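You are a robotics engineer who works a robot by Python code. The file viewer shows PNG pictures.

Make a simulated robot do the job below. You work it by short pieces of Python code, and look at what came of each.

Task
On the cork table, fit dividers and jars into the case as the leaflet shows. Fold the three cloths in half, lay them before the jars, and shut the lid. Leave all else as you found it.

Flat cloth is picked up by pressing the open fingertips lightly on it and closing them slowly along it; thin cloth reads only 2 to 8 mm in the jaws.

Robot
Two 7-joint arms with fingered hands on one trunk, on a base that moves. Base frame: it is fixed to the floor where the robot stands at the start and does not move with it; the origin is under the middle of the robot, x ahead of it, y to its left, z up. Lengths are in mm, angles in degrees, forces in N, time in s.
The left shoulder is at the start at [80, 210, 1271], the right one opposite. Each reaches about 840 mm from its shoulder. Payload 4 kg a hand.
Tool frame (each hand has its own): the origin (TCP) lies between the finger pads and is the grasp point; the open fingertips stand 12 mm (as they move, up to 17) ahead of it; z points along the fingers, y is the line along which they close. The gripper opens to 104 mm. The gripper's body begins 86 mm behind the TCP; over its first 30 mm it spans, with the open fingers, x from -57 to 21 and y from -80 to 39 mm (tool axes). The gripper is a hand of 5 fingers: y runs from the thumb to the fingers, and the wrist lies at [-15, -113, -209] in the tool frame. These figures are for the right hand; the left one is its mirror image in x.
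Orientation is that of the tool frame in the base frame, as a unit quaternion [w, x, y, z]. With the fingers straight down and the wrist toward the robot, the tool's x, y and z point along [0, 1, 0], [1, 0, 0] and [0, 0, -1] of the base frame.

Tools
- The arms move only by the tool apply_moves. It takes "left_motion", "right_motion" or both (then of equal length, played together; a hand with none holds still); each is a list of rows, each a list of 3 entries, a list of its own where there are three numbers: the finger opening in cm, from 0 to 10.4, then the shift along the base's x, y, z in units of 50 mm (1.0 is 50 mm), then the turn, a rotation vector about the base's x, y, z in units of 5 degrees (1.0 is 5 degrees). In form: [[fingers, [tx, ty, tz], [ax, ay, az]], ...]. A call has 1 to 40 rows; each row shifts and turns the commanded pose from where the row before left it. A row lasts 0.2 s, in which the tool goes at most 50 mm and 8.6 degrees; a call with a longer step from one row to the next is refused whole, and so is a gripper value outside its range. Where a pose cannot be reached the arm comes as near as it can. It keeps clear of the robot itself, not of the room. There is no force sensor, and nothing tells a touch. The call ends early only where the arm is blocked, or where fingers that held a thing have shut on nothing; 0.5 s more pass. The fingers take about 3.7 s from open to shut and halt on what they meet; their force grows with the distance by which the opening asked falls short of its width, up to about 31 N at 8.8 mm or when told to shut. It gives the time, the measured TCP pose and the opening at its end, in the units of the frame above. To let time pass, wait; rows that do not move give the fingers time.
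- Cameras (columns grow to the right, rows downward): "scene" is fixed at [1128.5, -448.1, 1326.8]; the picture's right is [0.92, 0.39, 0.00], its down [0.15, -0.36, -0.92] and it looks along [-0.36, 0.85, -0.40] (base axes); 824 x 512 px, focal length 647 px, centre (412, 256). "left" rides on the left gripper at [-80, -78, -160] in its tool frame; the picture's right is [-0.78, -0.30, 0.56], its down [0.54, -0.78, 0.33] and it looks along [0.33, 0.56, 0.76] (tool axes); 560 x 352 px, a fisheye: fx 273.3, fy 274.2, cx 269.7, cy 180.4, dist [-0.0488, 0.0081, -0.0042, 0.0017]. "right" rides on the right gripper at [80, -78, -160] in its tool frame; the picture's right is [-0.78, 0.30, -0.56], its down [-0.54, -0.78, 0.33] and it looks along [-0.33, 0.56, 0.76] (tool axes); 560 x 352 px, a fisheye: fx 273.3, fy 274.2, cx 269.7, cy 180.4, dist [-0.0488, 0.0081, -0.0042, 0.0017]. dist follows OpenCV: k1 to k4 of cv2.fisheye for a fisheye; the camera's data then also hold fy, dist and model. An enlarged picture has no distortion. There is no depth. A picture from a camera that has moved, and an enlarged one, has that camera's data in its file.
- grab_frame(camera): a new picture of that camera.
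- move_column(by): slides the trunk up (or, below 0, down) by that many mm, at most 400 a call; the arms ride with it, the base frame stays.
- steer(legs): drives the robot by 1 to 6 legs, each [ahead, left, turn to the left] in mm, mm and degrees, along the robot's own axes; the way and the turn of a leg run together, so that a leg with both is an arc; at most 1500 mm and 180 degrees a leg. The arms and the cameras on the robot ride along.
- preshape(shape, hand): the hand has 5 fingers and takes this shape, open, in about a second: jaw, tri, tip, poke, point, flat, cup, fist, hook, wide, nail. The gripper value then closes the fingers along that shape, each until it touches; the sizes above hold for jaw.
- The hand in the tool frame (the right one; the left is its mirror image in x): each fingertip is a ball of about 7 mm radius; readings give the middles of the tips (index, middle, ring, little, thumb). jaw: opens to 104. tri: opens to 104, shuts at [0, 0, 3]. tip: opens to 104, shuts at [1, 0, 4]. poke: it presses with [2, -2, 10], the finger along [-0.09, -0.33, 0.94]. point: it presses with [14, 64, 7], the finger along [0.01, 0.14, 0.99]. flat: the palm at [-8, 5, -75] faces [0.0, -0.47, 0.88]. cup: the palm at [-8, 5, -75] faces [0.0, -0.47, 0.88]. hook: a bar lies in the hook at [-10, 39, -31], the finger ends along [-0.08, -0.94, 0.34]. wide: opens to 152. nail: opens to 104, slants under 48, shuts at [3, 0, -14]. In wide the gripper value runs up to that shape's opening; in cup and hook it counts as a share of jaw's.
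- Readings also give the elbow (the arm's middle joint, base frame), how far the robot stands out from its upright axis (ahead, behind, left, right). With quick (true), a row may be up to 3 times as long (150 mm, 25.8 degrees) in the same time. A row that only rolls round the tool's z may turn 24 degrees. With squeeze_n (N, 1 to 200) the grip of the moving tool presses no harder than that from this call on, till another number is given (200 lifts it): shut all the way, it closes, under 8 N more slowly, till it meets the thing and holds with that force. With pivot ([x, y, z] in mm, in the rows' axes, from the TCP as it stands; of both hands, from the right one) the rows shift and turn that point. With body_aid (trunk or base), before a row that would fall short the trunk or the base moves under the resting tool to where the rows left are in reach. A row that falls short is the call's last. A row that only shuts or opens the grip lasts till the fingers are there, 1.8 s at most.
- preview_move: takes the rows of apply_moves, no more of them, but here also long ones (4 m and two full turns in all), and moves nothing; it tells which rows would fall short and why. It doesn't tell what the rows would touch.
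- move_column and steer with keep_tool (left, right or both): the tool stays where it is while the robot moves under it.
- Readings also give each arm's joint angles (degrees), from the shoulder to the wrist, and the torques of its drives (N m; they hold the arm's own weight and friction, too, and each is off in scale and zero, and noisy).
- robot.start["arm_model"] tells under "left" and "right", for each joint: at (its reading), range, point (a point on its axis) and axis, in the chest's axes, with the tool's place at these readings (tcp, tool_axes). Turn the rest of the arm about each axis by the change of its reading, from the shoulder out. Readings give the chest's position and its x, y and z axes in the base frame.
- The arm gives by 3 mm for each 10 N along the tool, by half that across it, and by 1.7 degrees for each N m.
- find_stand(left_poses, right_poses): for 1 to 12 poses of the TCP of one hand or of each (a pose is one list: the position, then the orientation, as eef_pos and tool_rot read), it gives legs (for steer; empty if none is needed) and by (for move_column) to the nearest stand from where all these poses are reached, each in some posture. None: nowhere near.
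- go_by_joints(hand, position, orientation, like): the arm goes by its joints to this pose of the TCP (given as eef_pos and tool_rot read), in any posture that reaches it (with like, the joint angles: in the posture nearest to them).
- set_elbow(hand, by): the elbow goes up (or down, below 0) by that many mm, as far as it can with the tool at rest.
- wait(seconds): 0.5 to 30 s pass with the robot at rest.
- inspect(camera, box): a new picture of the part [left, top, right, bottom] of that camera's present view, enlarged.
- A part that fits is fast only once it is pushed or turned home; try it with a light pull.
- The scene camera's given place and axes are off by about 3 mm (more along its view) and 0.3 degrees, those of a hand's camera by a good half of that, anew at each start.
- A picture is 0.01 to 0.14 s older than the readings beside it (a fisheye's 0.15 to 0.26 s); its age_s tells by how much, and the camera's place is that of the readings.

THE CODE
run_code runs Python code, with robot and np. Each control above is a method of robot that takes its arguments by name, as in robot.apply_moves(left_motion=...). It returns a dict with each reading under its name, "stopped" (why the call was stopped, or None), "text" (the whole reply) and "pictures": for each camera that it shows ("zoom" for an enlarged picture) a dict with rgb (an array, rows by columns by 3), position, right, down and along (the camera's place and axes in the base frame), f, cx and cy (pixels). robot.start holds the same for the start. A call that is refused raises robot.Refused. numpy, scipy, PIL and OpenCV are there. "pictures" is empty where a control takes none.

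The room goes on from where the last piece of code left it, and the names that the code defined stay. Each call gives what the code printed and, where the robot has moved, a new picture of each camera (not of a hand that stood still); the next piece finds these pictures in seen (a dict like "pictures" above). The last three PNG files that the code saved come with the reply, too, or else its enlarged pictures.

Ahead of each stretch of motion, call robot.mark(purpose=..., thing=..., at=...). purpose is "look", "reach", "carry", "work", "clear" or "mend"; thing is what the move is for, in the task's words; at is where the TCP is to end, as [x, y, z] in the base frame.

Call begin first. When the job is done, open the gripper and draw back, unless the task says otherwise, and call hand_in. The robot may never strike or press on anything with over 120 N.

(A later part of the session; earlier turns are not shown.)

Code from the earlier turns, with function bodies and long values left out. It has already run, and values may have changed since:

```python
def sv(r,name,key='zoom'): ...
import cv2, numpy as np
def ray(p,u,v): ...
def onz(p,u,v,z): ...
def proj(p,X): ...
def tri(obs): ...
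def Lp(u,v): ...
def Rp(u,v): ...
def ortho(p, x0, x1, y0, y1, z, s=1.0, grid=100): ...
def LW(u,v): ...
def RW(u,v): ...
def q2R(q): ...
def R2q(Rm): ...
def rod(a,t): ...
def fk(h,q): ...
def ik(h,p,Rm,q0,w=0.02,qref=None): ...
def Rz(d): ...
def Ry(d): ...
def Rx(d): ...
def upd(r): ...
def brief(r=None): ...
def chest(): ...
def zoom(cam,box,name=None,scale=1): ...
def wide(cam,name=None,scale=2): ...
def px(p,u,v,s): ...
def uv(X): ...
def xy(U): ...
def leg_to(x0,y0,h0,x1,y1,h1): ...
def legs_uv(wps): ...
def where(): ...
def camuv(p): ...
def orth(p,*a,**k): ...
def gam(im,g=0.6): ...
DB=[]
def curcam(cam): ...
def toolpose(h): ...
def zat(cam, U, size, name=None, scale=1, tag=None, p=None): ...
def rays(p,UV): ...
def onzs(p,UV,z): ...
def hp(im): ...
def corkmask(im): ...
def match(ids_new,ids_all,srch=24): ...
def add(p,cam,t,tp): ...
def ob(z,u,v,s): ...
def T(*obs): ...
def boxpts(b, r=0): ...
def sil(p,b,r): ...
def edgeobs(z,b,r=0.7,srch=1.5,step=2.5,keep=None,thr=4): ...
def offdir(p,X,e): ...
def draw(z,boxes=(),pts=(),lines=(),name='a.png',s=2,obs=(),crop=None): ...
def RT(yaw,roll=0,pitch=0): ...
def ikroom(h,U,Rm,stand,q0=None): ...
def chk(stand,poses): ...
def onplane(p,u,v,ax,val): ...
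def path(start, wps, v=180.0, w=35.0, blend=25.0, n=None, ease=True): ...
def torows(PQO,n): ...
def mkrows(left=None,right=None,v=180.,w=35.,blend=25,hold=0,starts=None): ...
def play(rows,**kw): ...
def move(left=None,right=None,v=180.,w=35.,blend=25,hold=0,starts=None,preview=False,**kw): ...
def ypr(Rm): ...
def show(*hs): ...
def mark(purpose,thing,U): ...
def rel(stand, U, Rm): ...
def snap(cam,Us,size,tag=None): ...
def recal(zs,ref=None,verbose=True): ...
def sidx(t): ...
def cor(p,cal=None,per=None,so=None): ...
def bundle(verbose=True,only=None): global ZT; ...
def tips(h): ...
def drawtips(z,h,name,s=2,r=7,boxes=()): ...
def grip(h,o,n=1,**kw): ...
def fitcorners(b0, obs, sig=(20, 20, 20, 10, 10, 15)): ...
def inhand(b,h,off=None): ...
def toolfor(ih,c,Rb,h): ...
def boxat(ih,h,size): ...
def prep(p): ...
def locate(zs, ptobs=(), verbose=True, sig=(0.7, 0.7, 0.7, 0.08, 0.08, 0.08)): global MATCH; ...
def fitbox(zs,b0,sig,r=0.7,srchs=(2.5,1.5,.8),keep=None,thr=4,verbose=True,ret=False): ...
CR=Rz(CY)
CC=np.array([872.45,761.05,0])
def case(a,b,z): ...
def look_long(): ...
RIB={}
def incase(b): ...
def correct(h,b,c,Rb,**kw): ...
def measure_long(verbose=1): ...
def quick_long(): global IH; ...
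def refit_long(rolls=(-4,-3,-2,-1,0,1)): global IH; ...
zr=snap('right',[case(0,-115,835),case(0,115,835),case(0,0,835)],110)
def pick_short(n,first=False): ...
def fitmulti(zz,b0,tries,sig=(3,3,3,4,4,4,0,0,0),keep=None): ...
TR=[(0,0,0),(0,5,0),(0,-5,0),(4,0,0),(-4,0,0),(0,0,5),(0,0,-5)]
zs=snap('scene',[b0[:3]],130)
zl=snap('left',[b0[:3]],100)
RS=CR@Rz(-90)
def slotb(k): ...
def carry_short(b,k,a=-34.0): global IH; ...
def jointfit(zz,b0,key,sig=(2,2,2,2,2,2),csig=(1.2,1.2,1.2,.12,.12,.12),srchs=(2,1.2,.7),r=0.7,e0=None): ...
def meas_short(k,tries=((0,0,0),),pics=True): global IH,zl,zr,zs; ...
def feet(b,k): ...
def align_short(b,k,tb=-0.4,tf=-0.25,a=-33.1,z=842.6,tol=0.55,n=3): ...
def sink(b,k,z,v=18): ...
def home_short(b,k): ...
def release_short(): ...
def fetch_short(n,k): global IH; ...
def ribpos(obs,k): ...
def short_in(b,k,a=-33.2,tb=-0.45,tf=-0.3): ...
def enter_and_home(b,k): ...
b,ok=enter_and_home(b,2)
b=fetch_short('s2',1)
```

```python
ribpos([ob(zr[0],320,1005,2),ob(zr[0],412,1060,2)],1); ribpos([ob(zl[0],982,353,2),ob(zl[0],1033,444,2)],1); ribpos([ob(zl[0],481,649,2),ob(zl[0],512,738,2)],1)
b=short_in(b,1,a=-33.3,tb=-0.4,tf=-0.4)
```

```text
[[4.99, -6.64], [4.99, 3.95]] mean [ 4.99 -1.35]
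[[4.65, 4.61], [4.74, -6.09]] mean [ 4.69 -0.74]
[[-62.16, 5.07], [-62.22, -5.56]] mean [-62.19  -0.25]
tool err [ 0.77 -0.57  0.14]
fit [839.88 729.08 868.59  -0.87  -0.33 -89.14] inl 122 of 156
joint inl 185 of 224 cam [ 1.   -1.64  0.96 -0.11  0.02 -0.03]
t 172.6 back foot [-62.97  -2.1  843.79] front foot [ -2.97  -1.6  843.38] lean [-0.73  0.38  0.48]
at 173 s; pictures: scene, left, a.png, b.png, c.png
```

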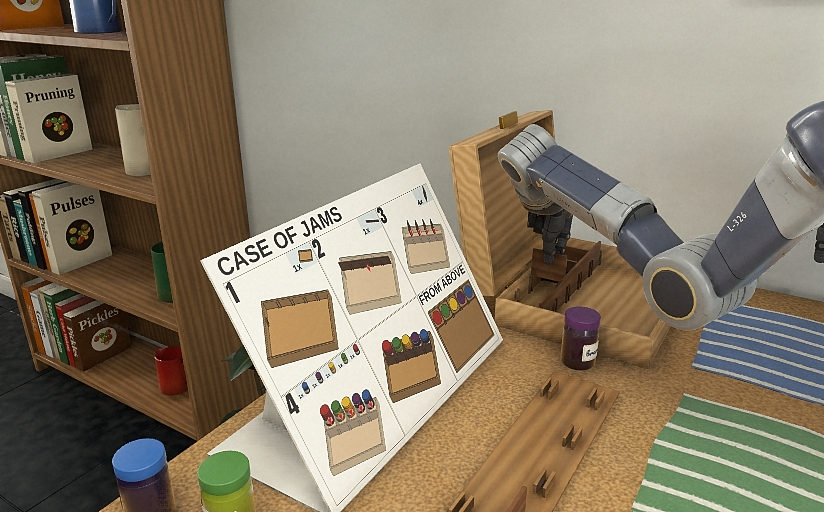

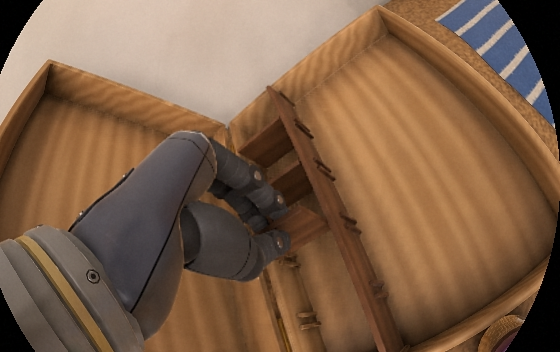

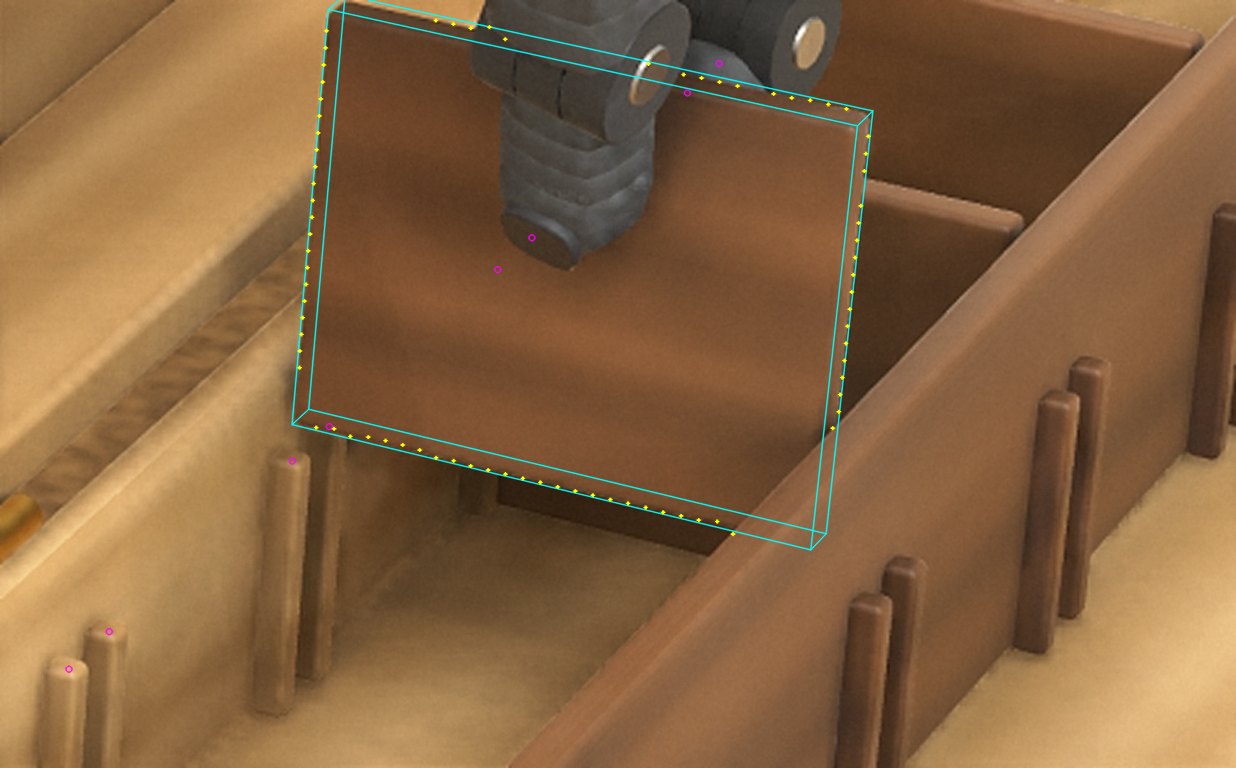

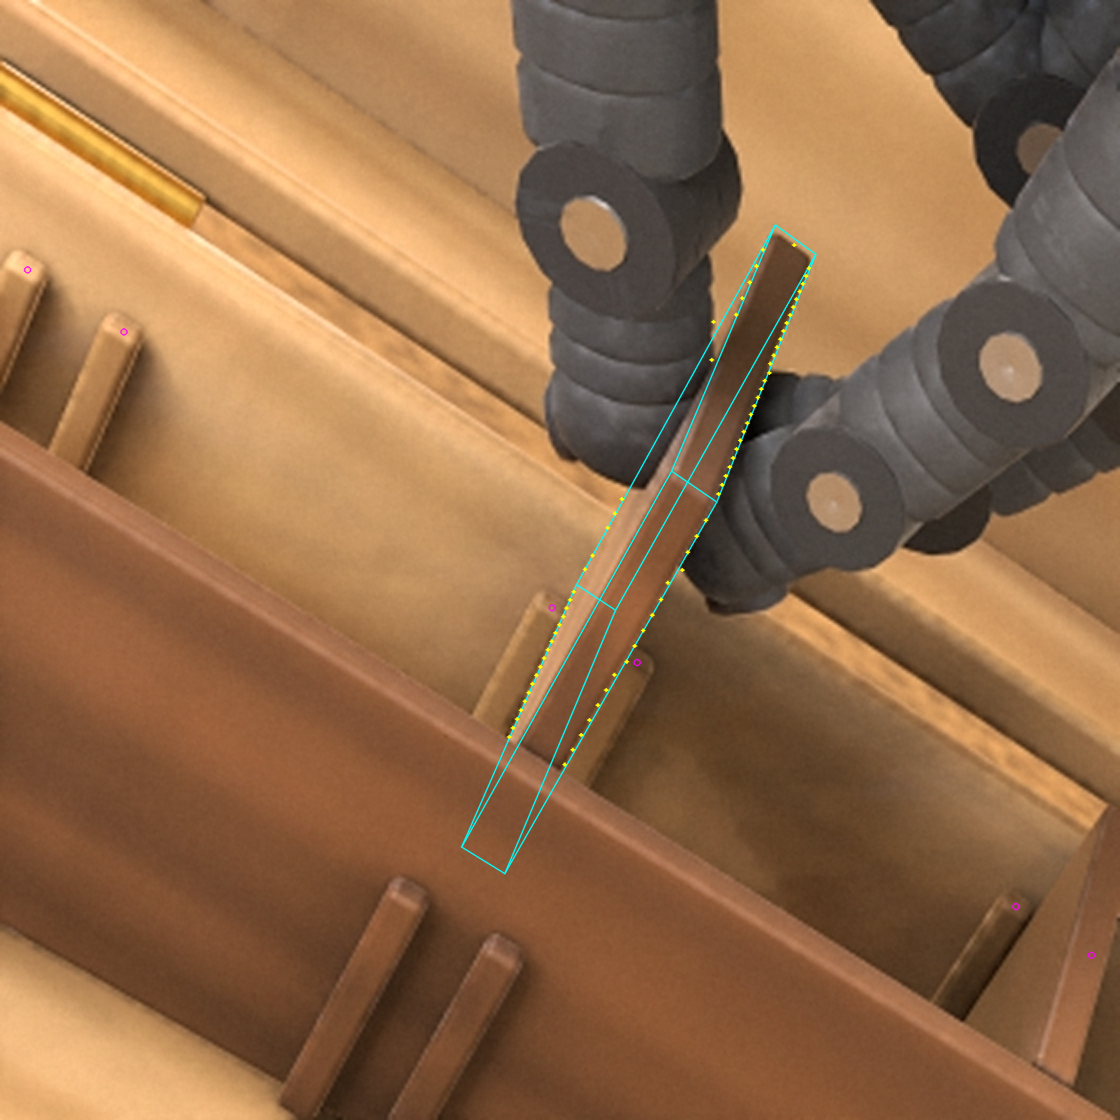

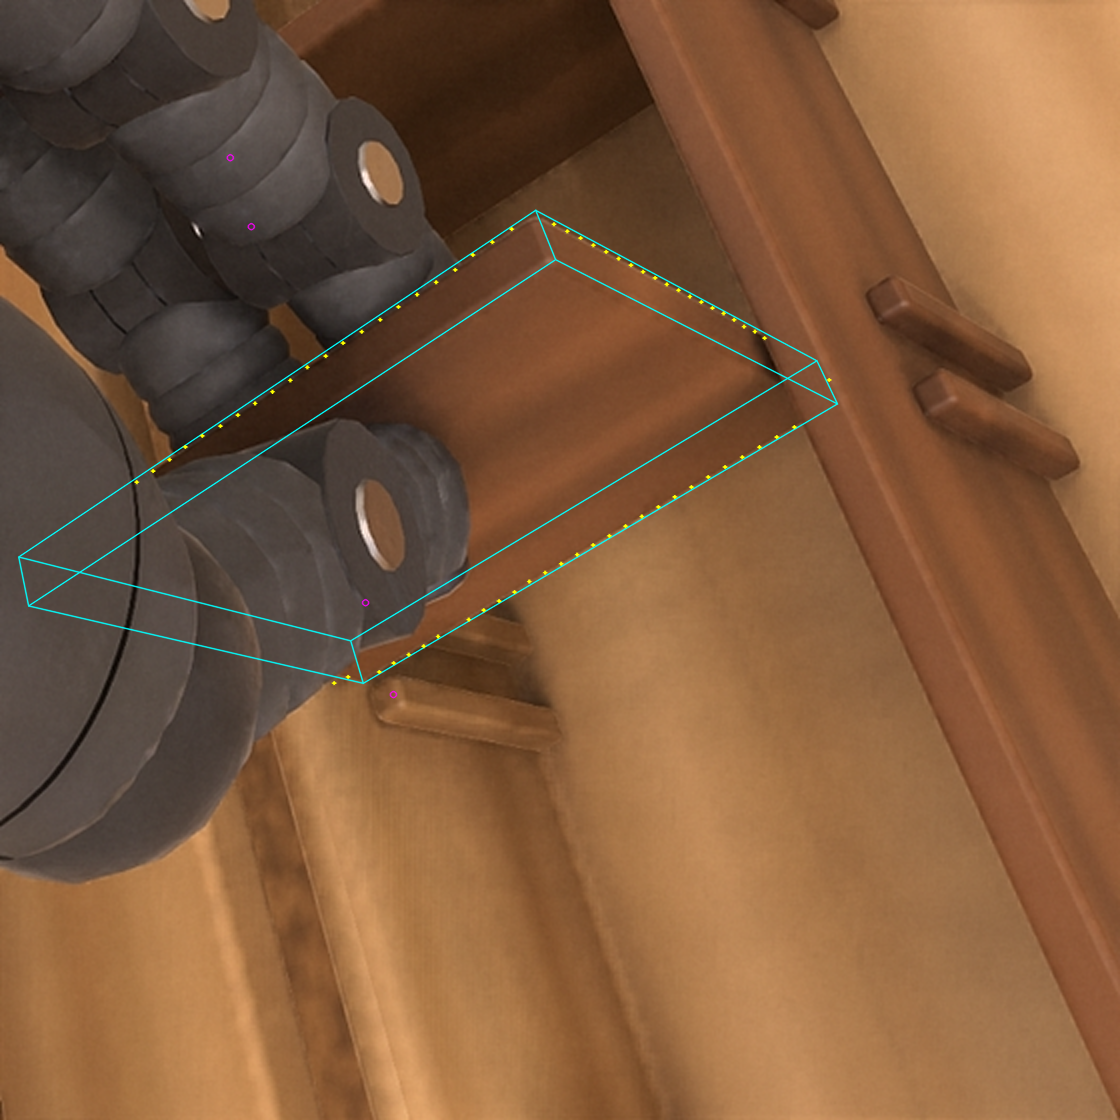

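```python
b,ok=align_short(b,1,tb=-0.4,tf=-0.9,a=-33.2)
print(ok)
show('left')
```

```text
fit [838.61 729.99 867.14  -0.17  -0.11 -89.64] inl 133 of 165
joint inl 196 of 234 cam [ 0.96 -1.55  0.86 -0.13 -0.05 -0.02]
t 173.8 back foot [-64.13  -0.66 842.2 ] front foot [ -4.13  -0.67 842.07] lean [-0.12  0.13 -0.02]
True
t 173.8 stopped None base [1424.8  525.   149.6] chest z 1250.1
  left [840.6 730.  883.7] yaw,roll,pitch [90.3  3.4  3.9] open 0.4 q [ -3  40  10  62  29 -81 -66] elbow [1106  483 1007]
at 174 s; pictures: scene, a.png, b.png, c.png
```

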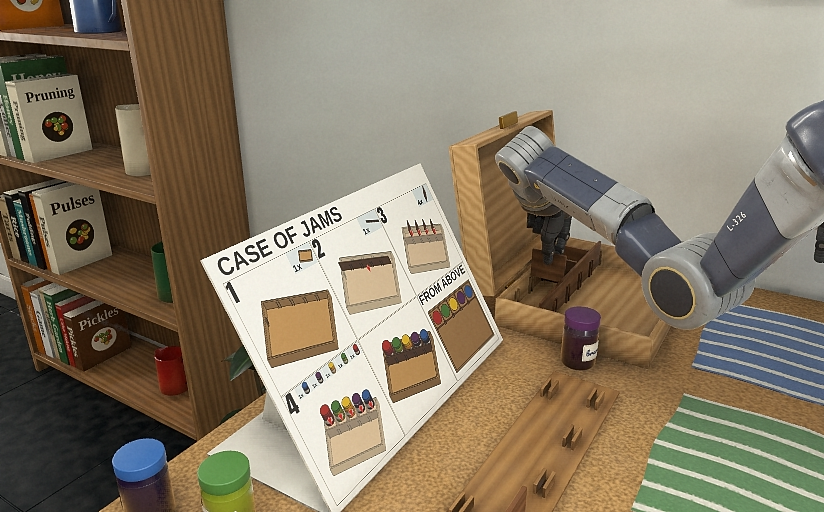

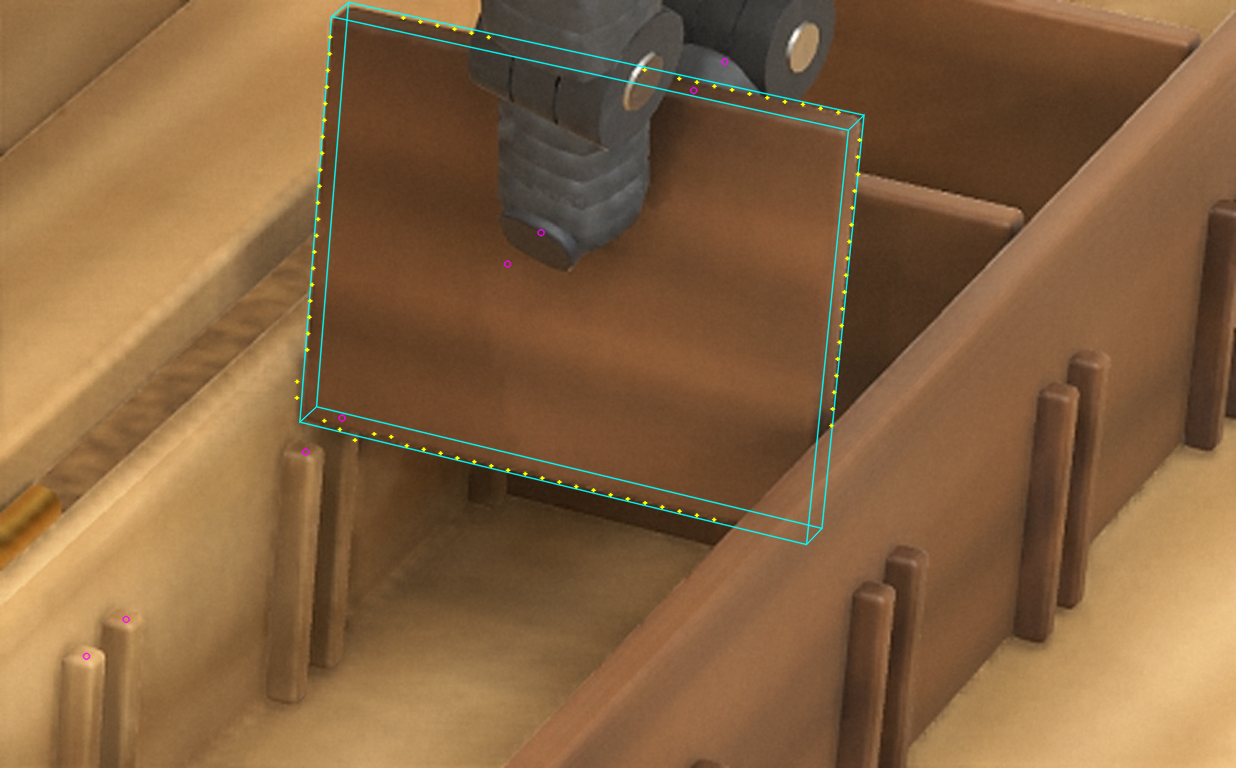

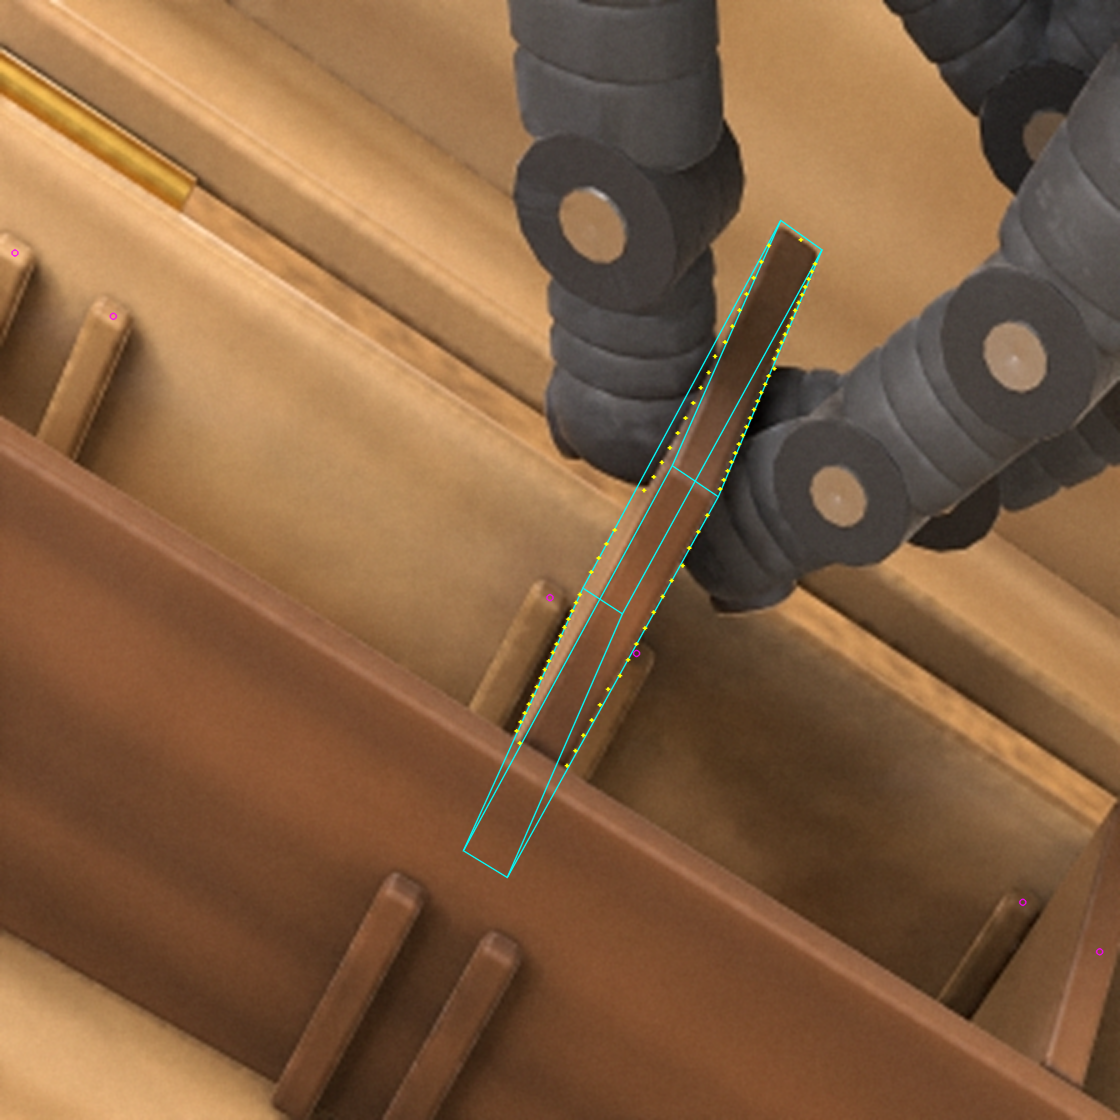

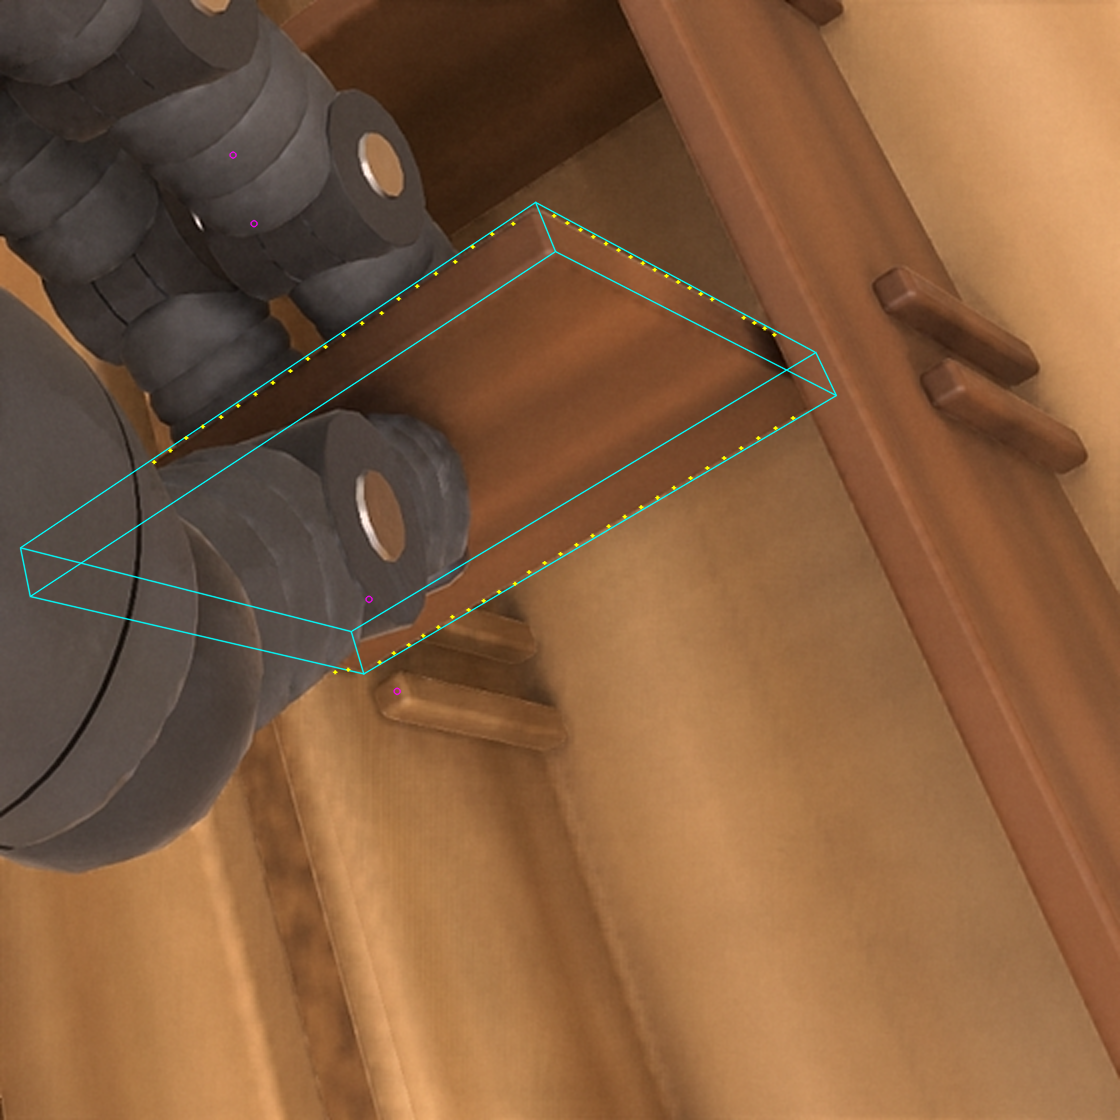

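```python
b,ok=enter_and_home(b,1)
print(ok)
show('left')
```

```text
fit [839.28 729.93 859.9   -0.05  -0.39 -90.24] inl 107 of 141
joint inl 162 of 205 cam [ 1.16 -1.69  0.98 -0.12 -0.06  0.05]
t 175.1 back foot [-63.39  -0.42 834.81] front foot [ -3.39  -1.11 834.86] lean [-0.23 -0.05 -0.66]
tool short by [-0.54  0.21  1.93]
fit [838.34 730.43 833.62  -0.51  -0.3  -91.29] inl 72 of 105
joint inl 99 of 148 cam [ 1.88 -1.21  0.83 -0.11  0.08 -0.14]
t 177.0 back foot [-62.68   0.41 808.65] front foot [ -2.7   -1.29 808.62] lean [-0.48  0.03 -1.63]
True
t 177.0 stopped None base [1424.8  525.   149.6] chest z 1250.1
  left [840.9 730.3 849.8] yaw,roll,pitch [90.3  3.4  4. ] open 0.4 q [ -3  38  10  58  30 -76 -69] elbow [1111  479 1003]
at 177 s; pictures: scene, left, a.png, b.png, c.png
```

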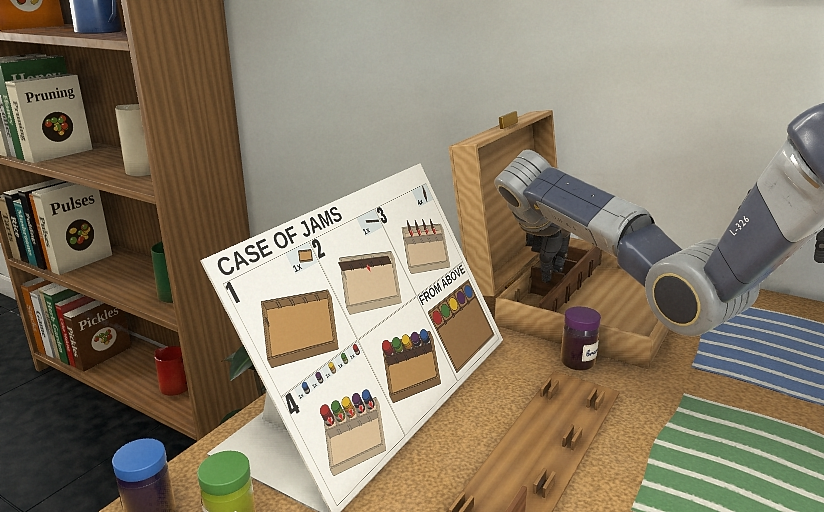

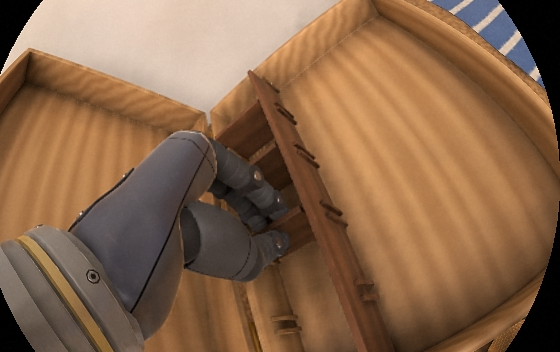

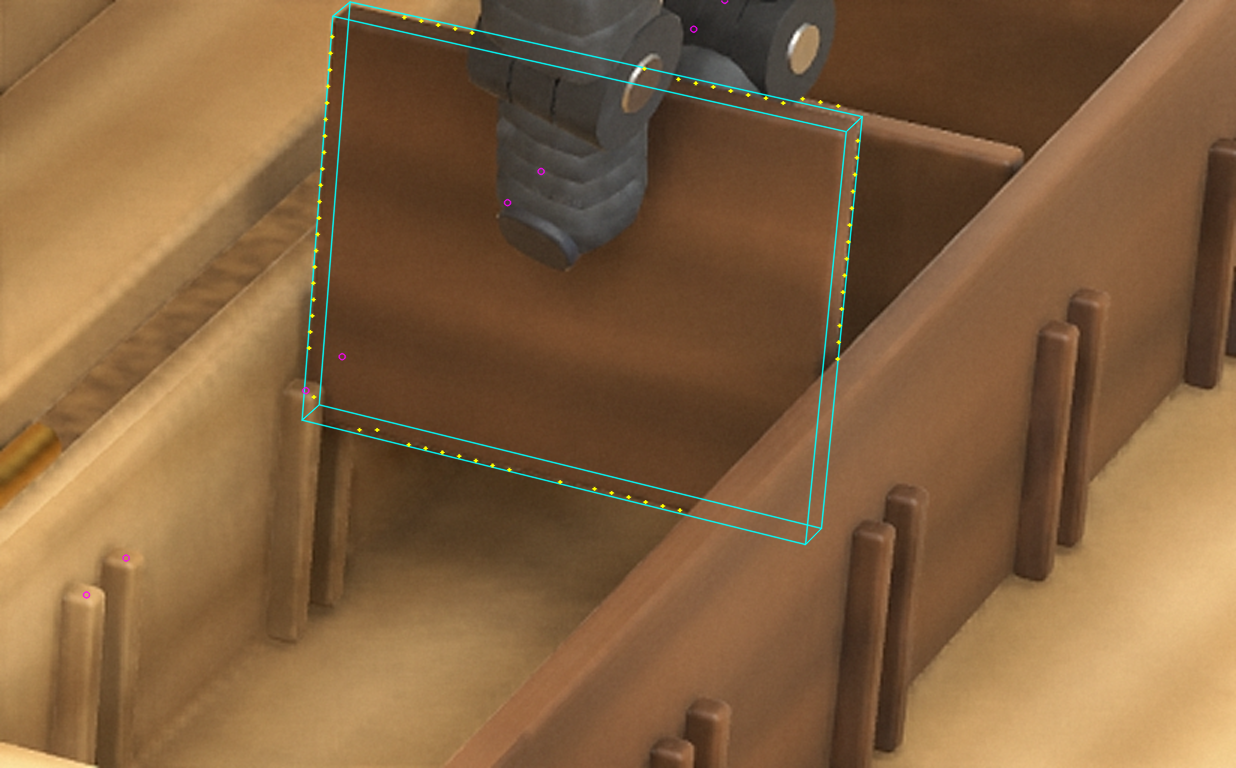

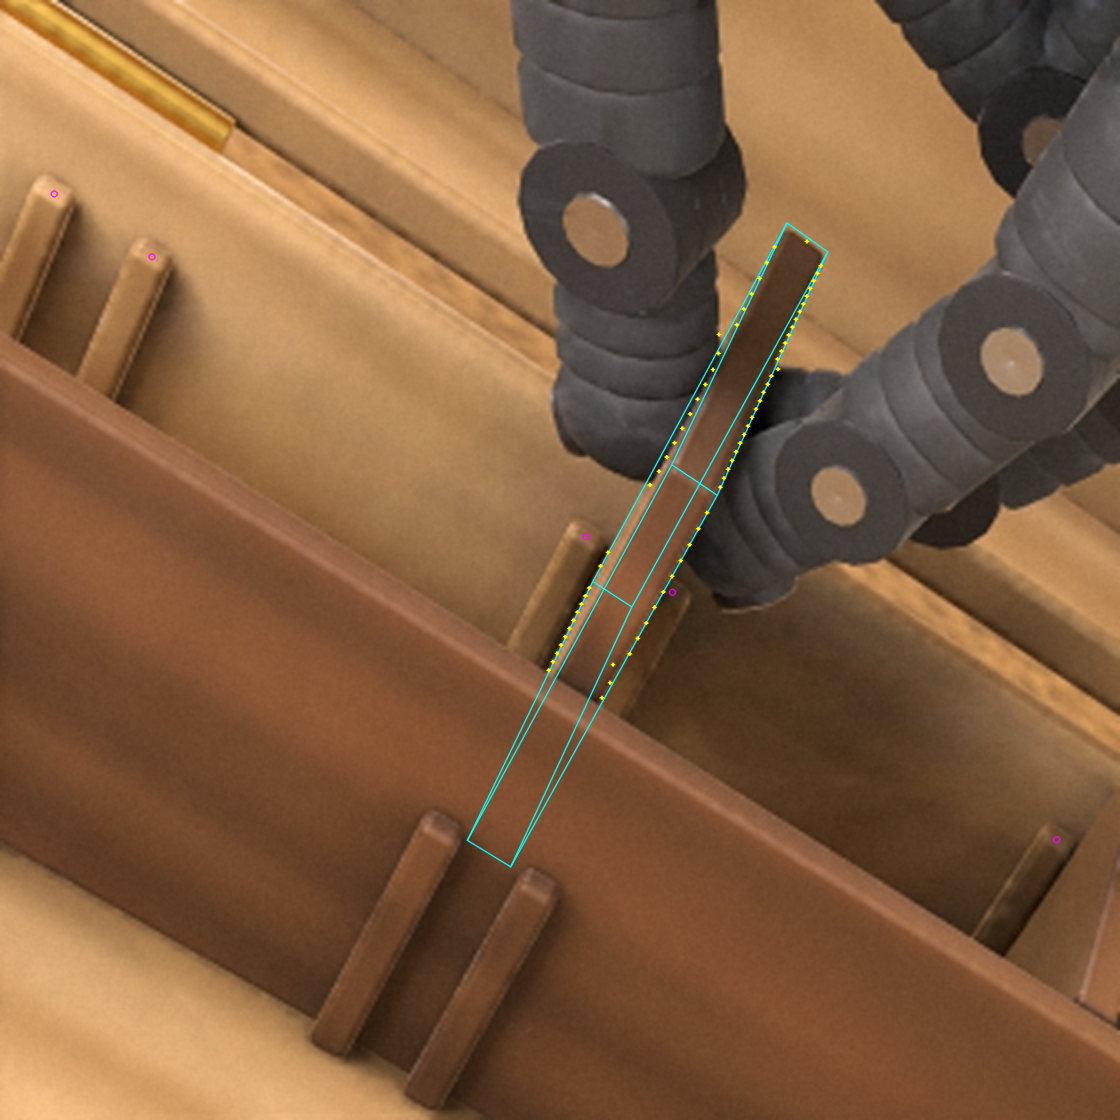

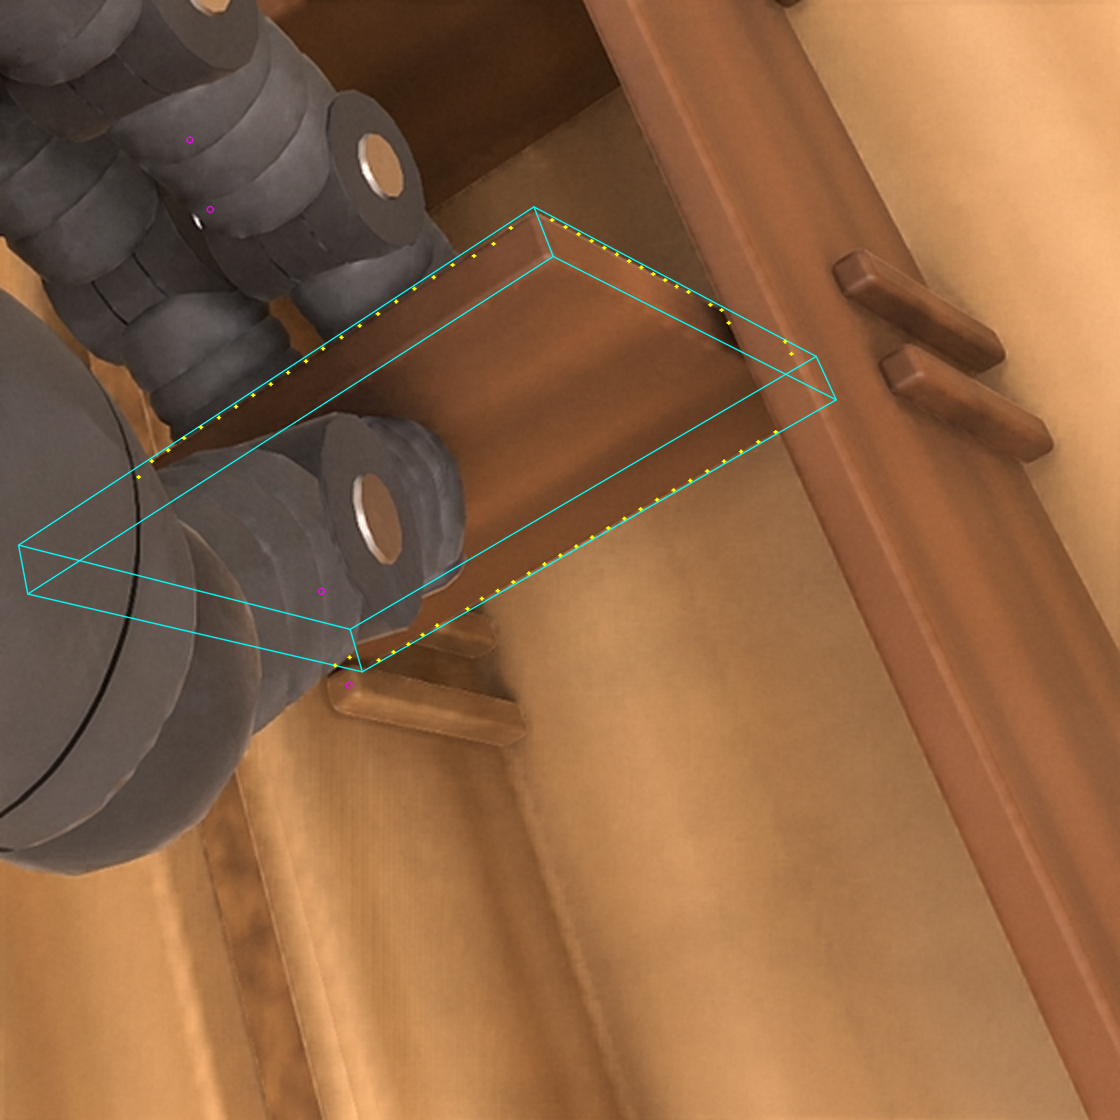

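```python
z1=zat('scene',case(-33,slotb(1),845),150,'a.png',1)
z2=zat('right',case(-33,slotb(1),845),150,'b.png',1)
```

```text
at 177 s; pictures: a.png, b.png
```

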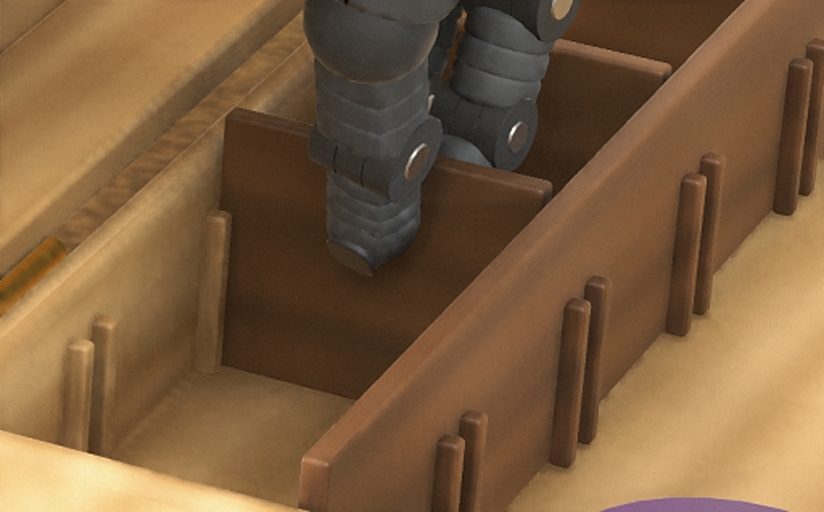

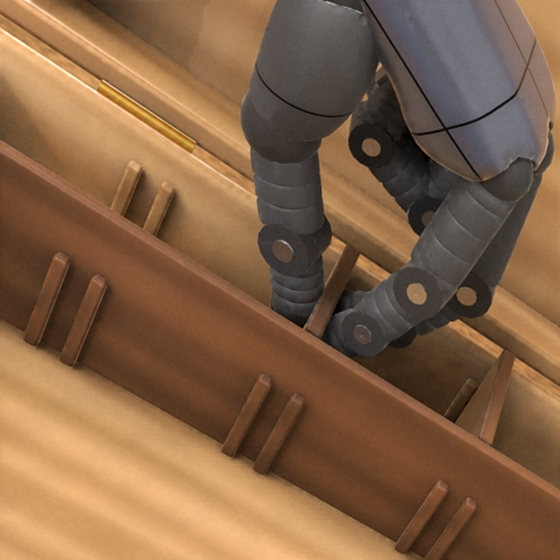

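```python
release_short()
b=fetch_short('s1',0)
```

```text
grasp err [ 0.43 -0.18  0.2 ] None
[[-8.3, 4.5, 4.2], [8.5, 5.0, 3.6], [25.4, -6.7, -62.5], [35.8, -7.9, -67.4], [-0.2, -8.1, 1.3]]
t 191.5 stopped None base [1424.8  525.   149.6] chest z 1249.7
  left [841.2 670.6 905.2] yaw,roll,pitch [89.7  4.4  3.2] open 0.0 q [  0  37  15  72  28 -91 -70] elbow [1113  471  998]
fit [839.87 669.27 888.63  -1.59  -0.82 -88.1 ] inl 168 of 188
joint inl 238 of 264 cam [ 0.42 -1.24  0.08 -0.13 -0.05 -0.08]
t 191.5 back foot [-63.44  -1.99 863.93] front foot [ -3.47  -0.42 863.35] lean [-1.51  0.53  1.51]
at 192 s; pictures: scene, left, a.png, b.png, c.png
```

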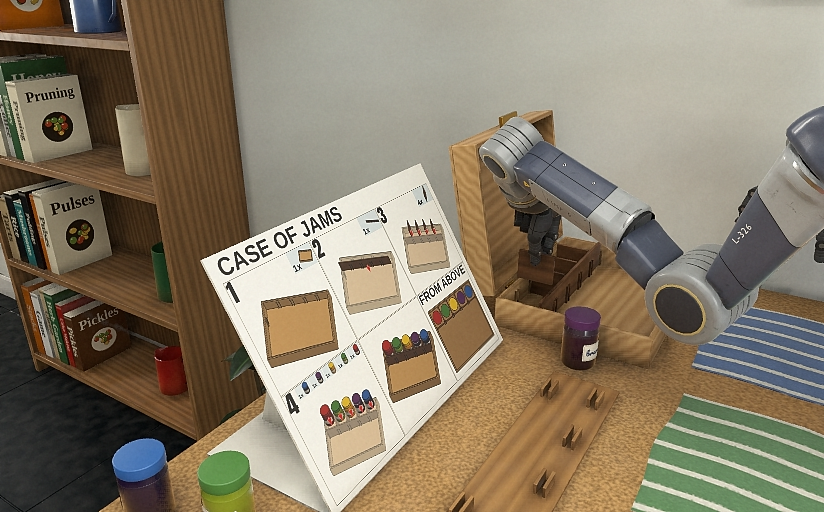

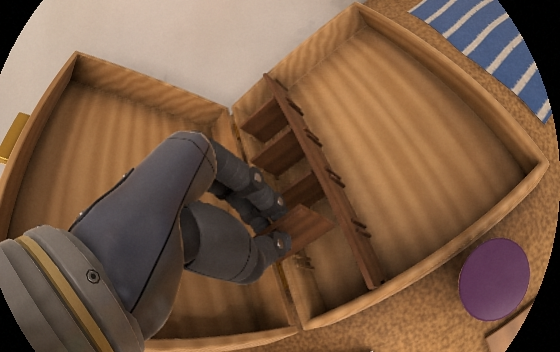

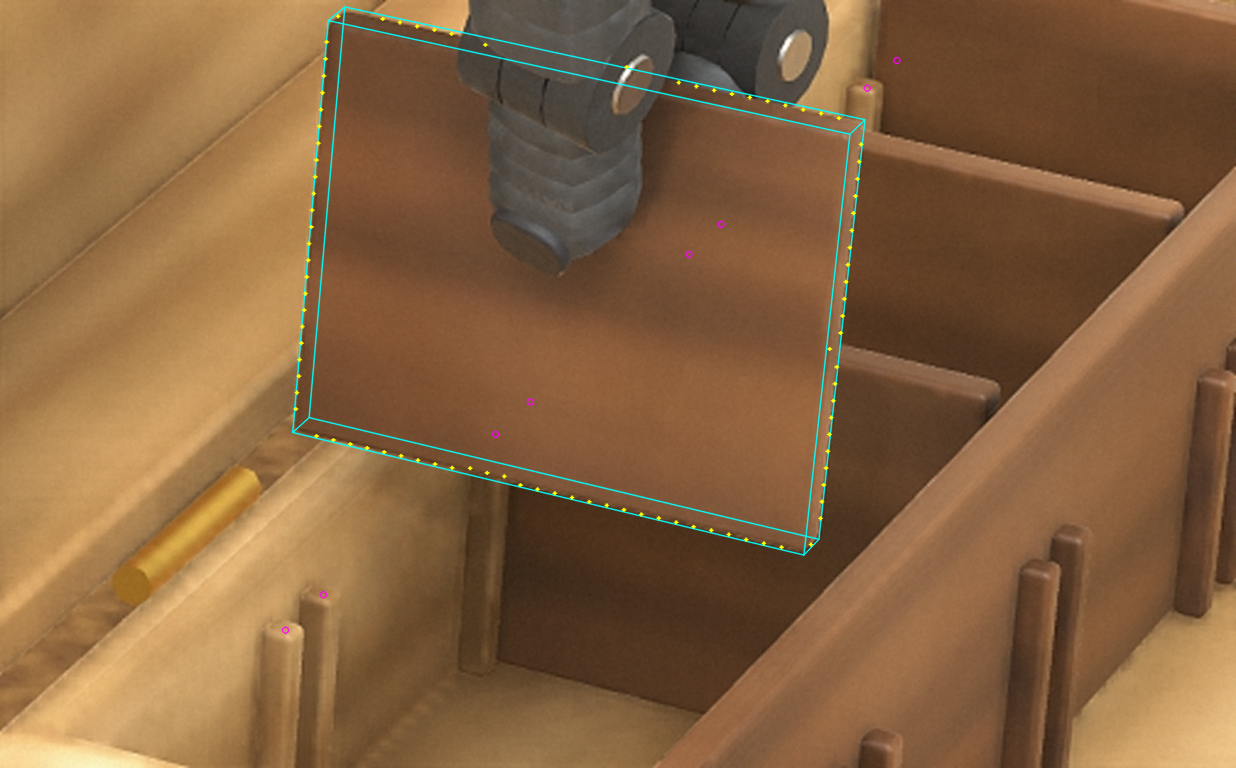

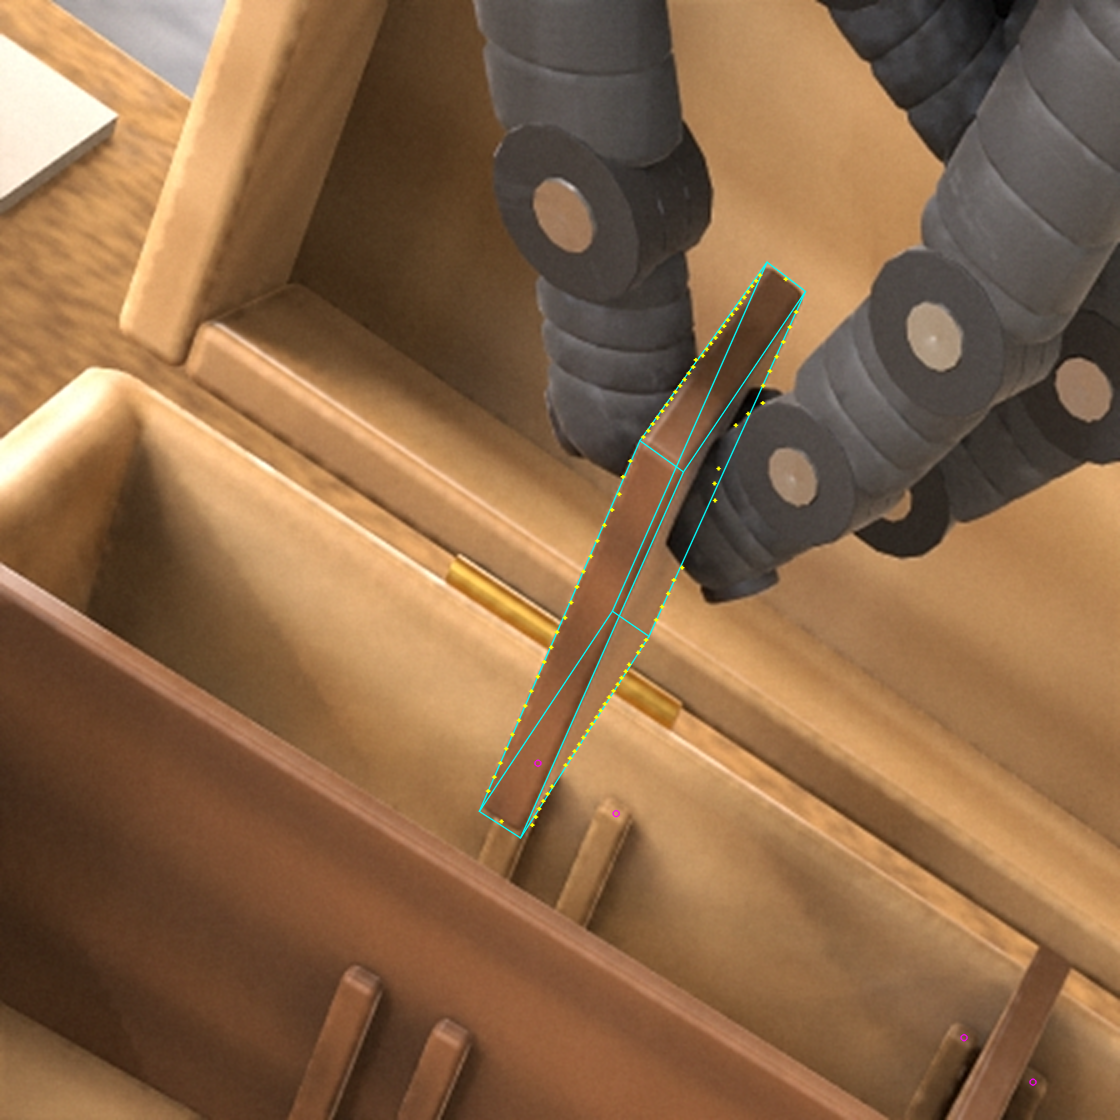

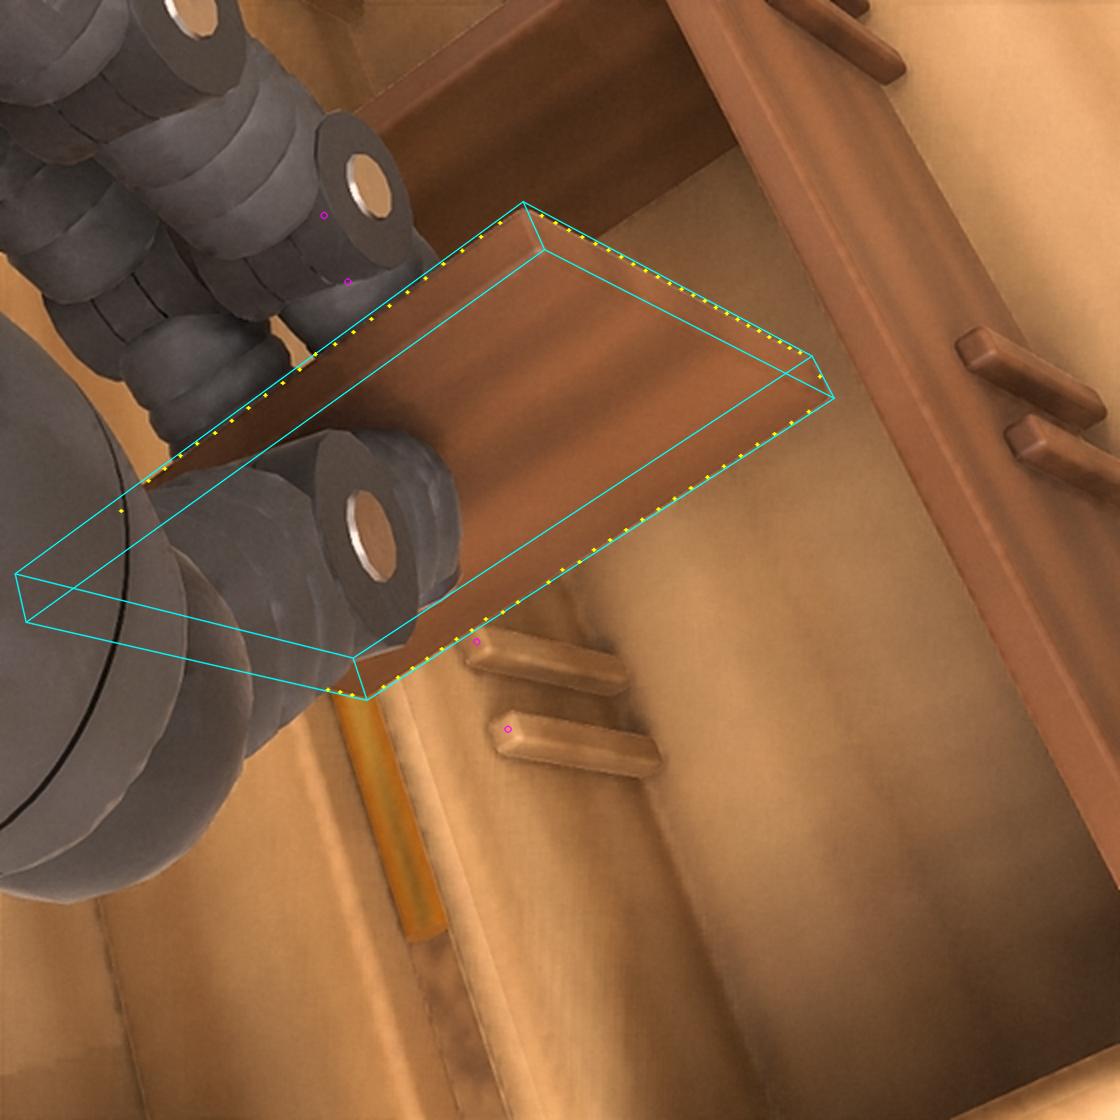

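```python
ribpos([ob(zl[0],475,645,2),ob(zl[0],505,735,2)],0)
ribpos([ob(zl[0],974,346,2),ob(zl[0],1023,439,2)],0)
ribpos([ob(zr[0],362,981,2),ob(zr[0],450,1034,2)],0)
ribpos([ob(zr[0],612,808,2)],0)
ribpos([ob(zs[0],283,628,1.5),ob(zs[0],319,593,1.5)],0)
```

```text
[[-62.38, 4.6], [-62.64, -6.16]] mean [-62.51  -0.78]
[[4.89, 4.1], [4.66, -6.78]] mean [ 4.78 -1.34]
[[5.19, -6.57], [5.27, 3.87]] mean [ 5.23 -1.35]
[[-62.47, 4.29]] mean [-62.47   4.29]
[[-62.36, -5.68], [-62.52, 4.72]] mean [-62.44  -0.48]
at 192 s; pictures: none, as the robot has not moved
```

```python
b=short_in(b,0,a=-33.3,tb=-0.5,tf=-1.0)
show('left')
```

```text
tool err [-0.37 -0.22 -0.71]
fit [839.25 668.73 867.27   0.4   -0.23 -90.5 ] inl 131 of 158
joint inl 197 of 226 cam [ 0.65 -1.31  0.54 -0.08 -0.02 -0.06]
t 194.0 back foot [-63.68  -0.55 842.05] front foot [ -3.69  -1.49 842.48] lean [ 0.13 -0.41 -0.89]
t 194.0 stopped None base [1424.8  525.   149.6] chest z 1249.7
  left [840.7 669.7 883.9] yaw,roll,pitch [87.9  3.8  4.9] open 0.0 q [  1  36  16  69  30 -89 -74] elbow [1115  467  996]
at 194 s; pictures: scene, left, a.png, b.png, c.png
```

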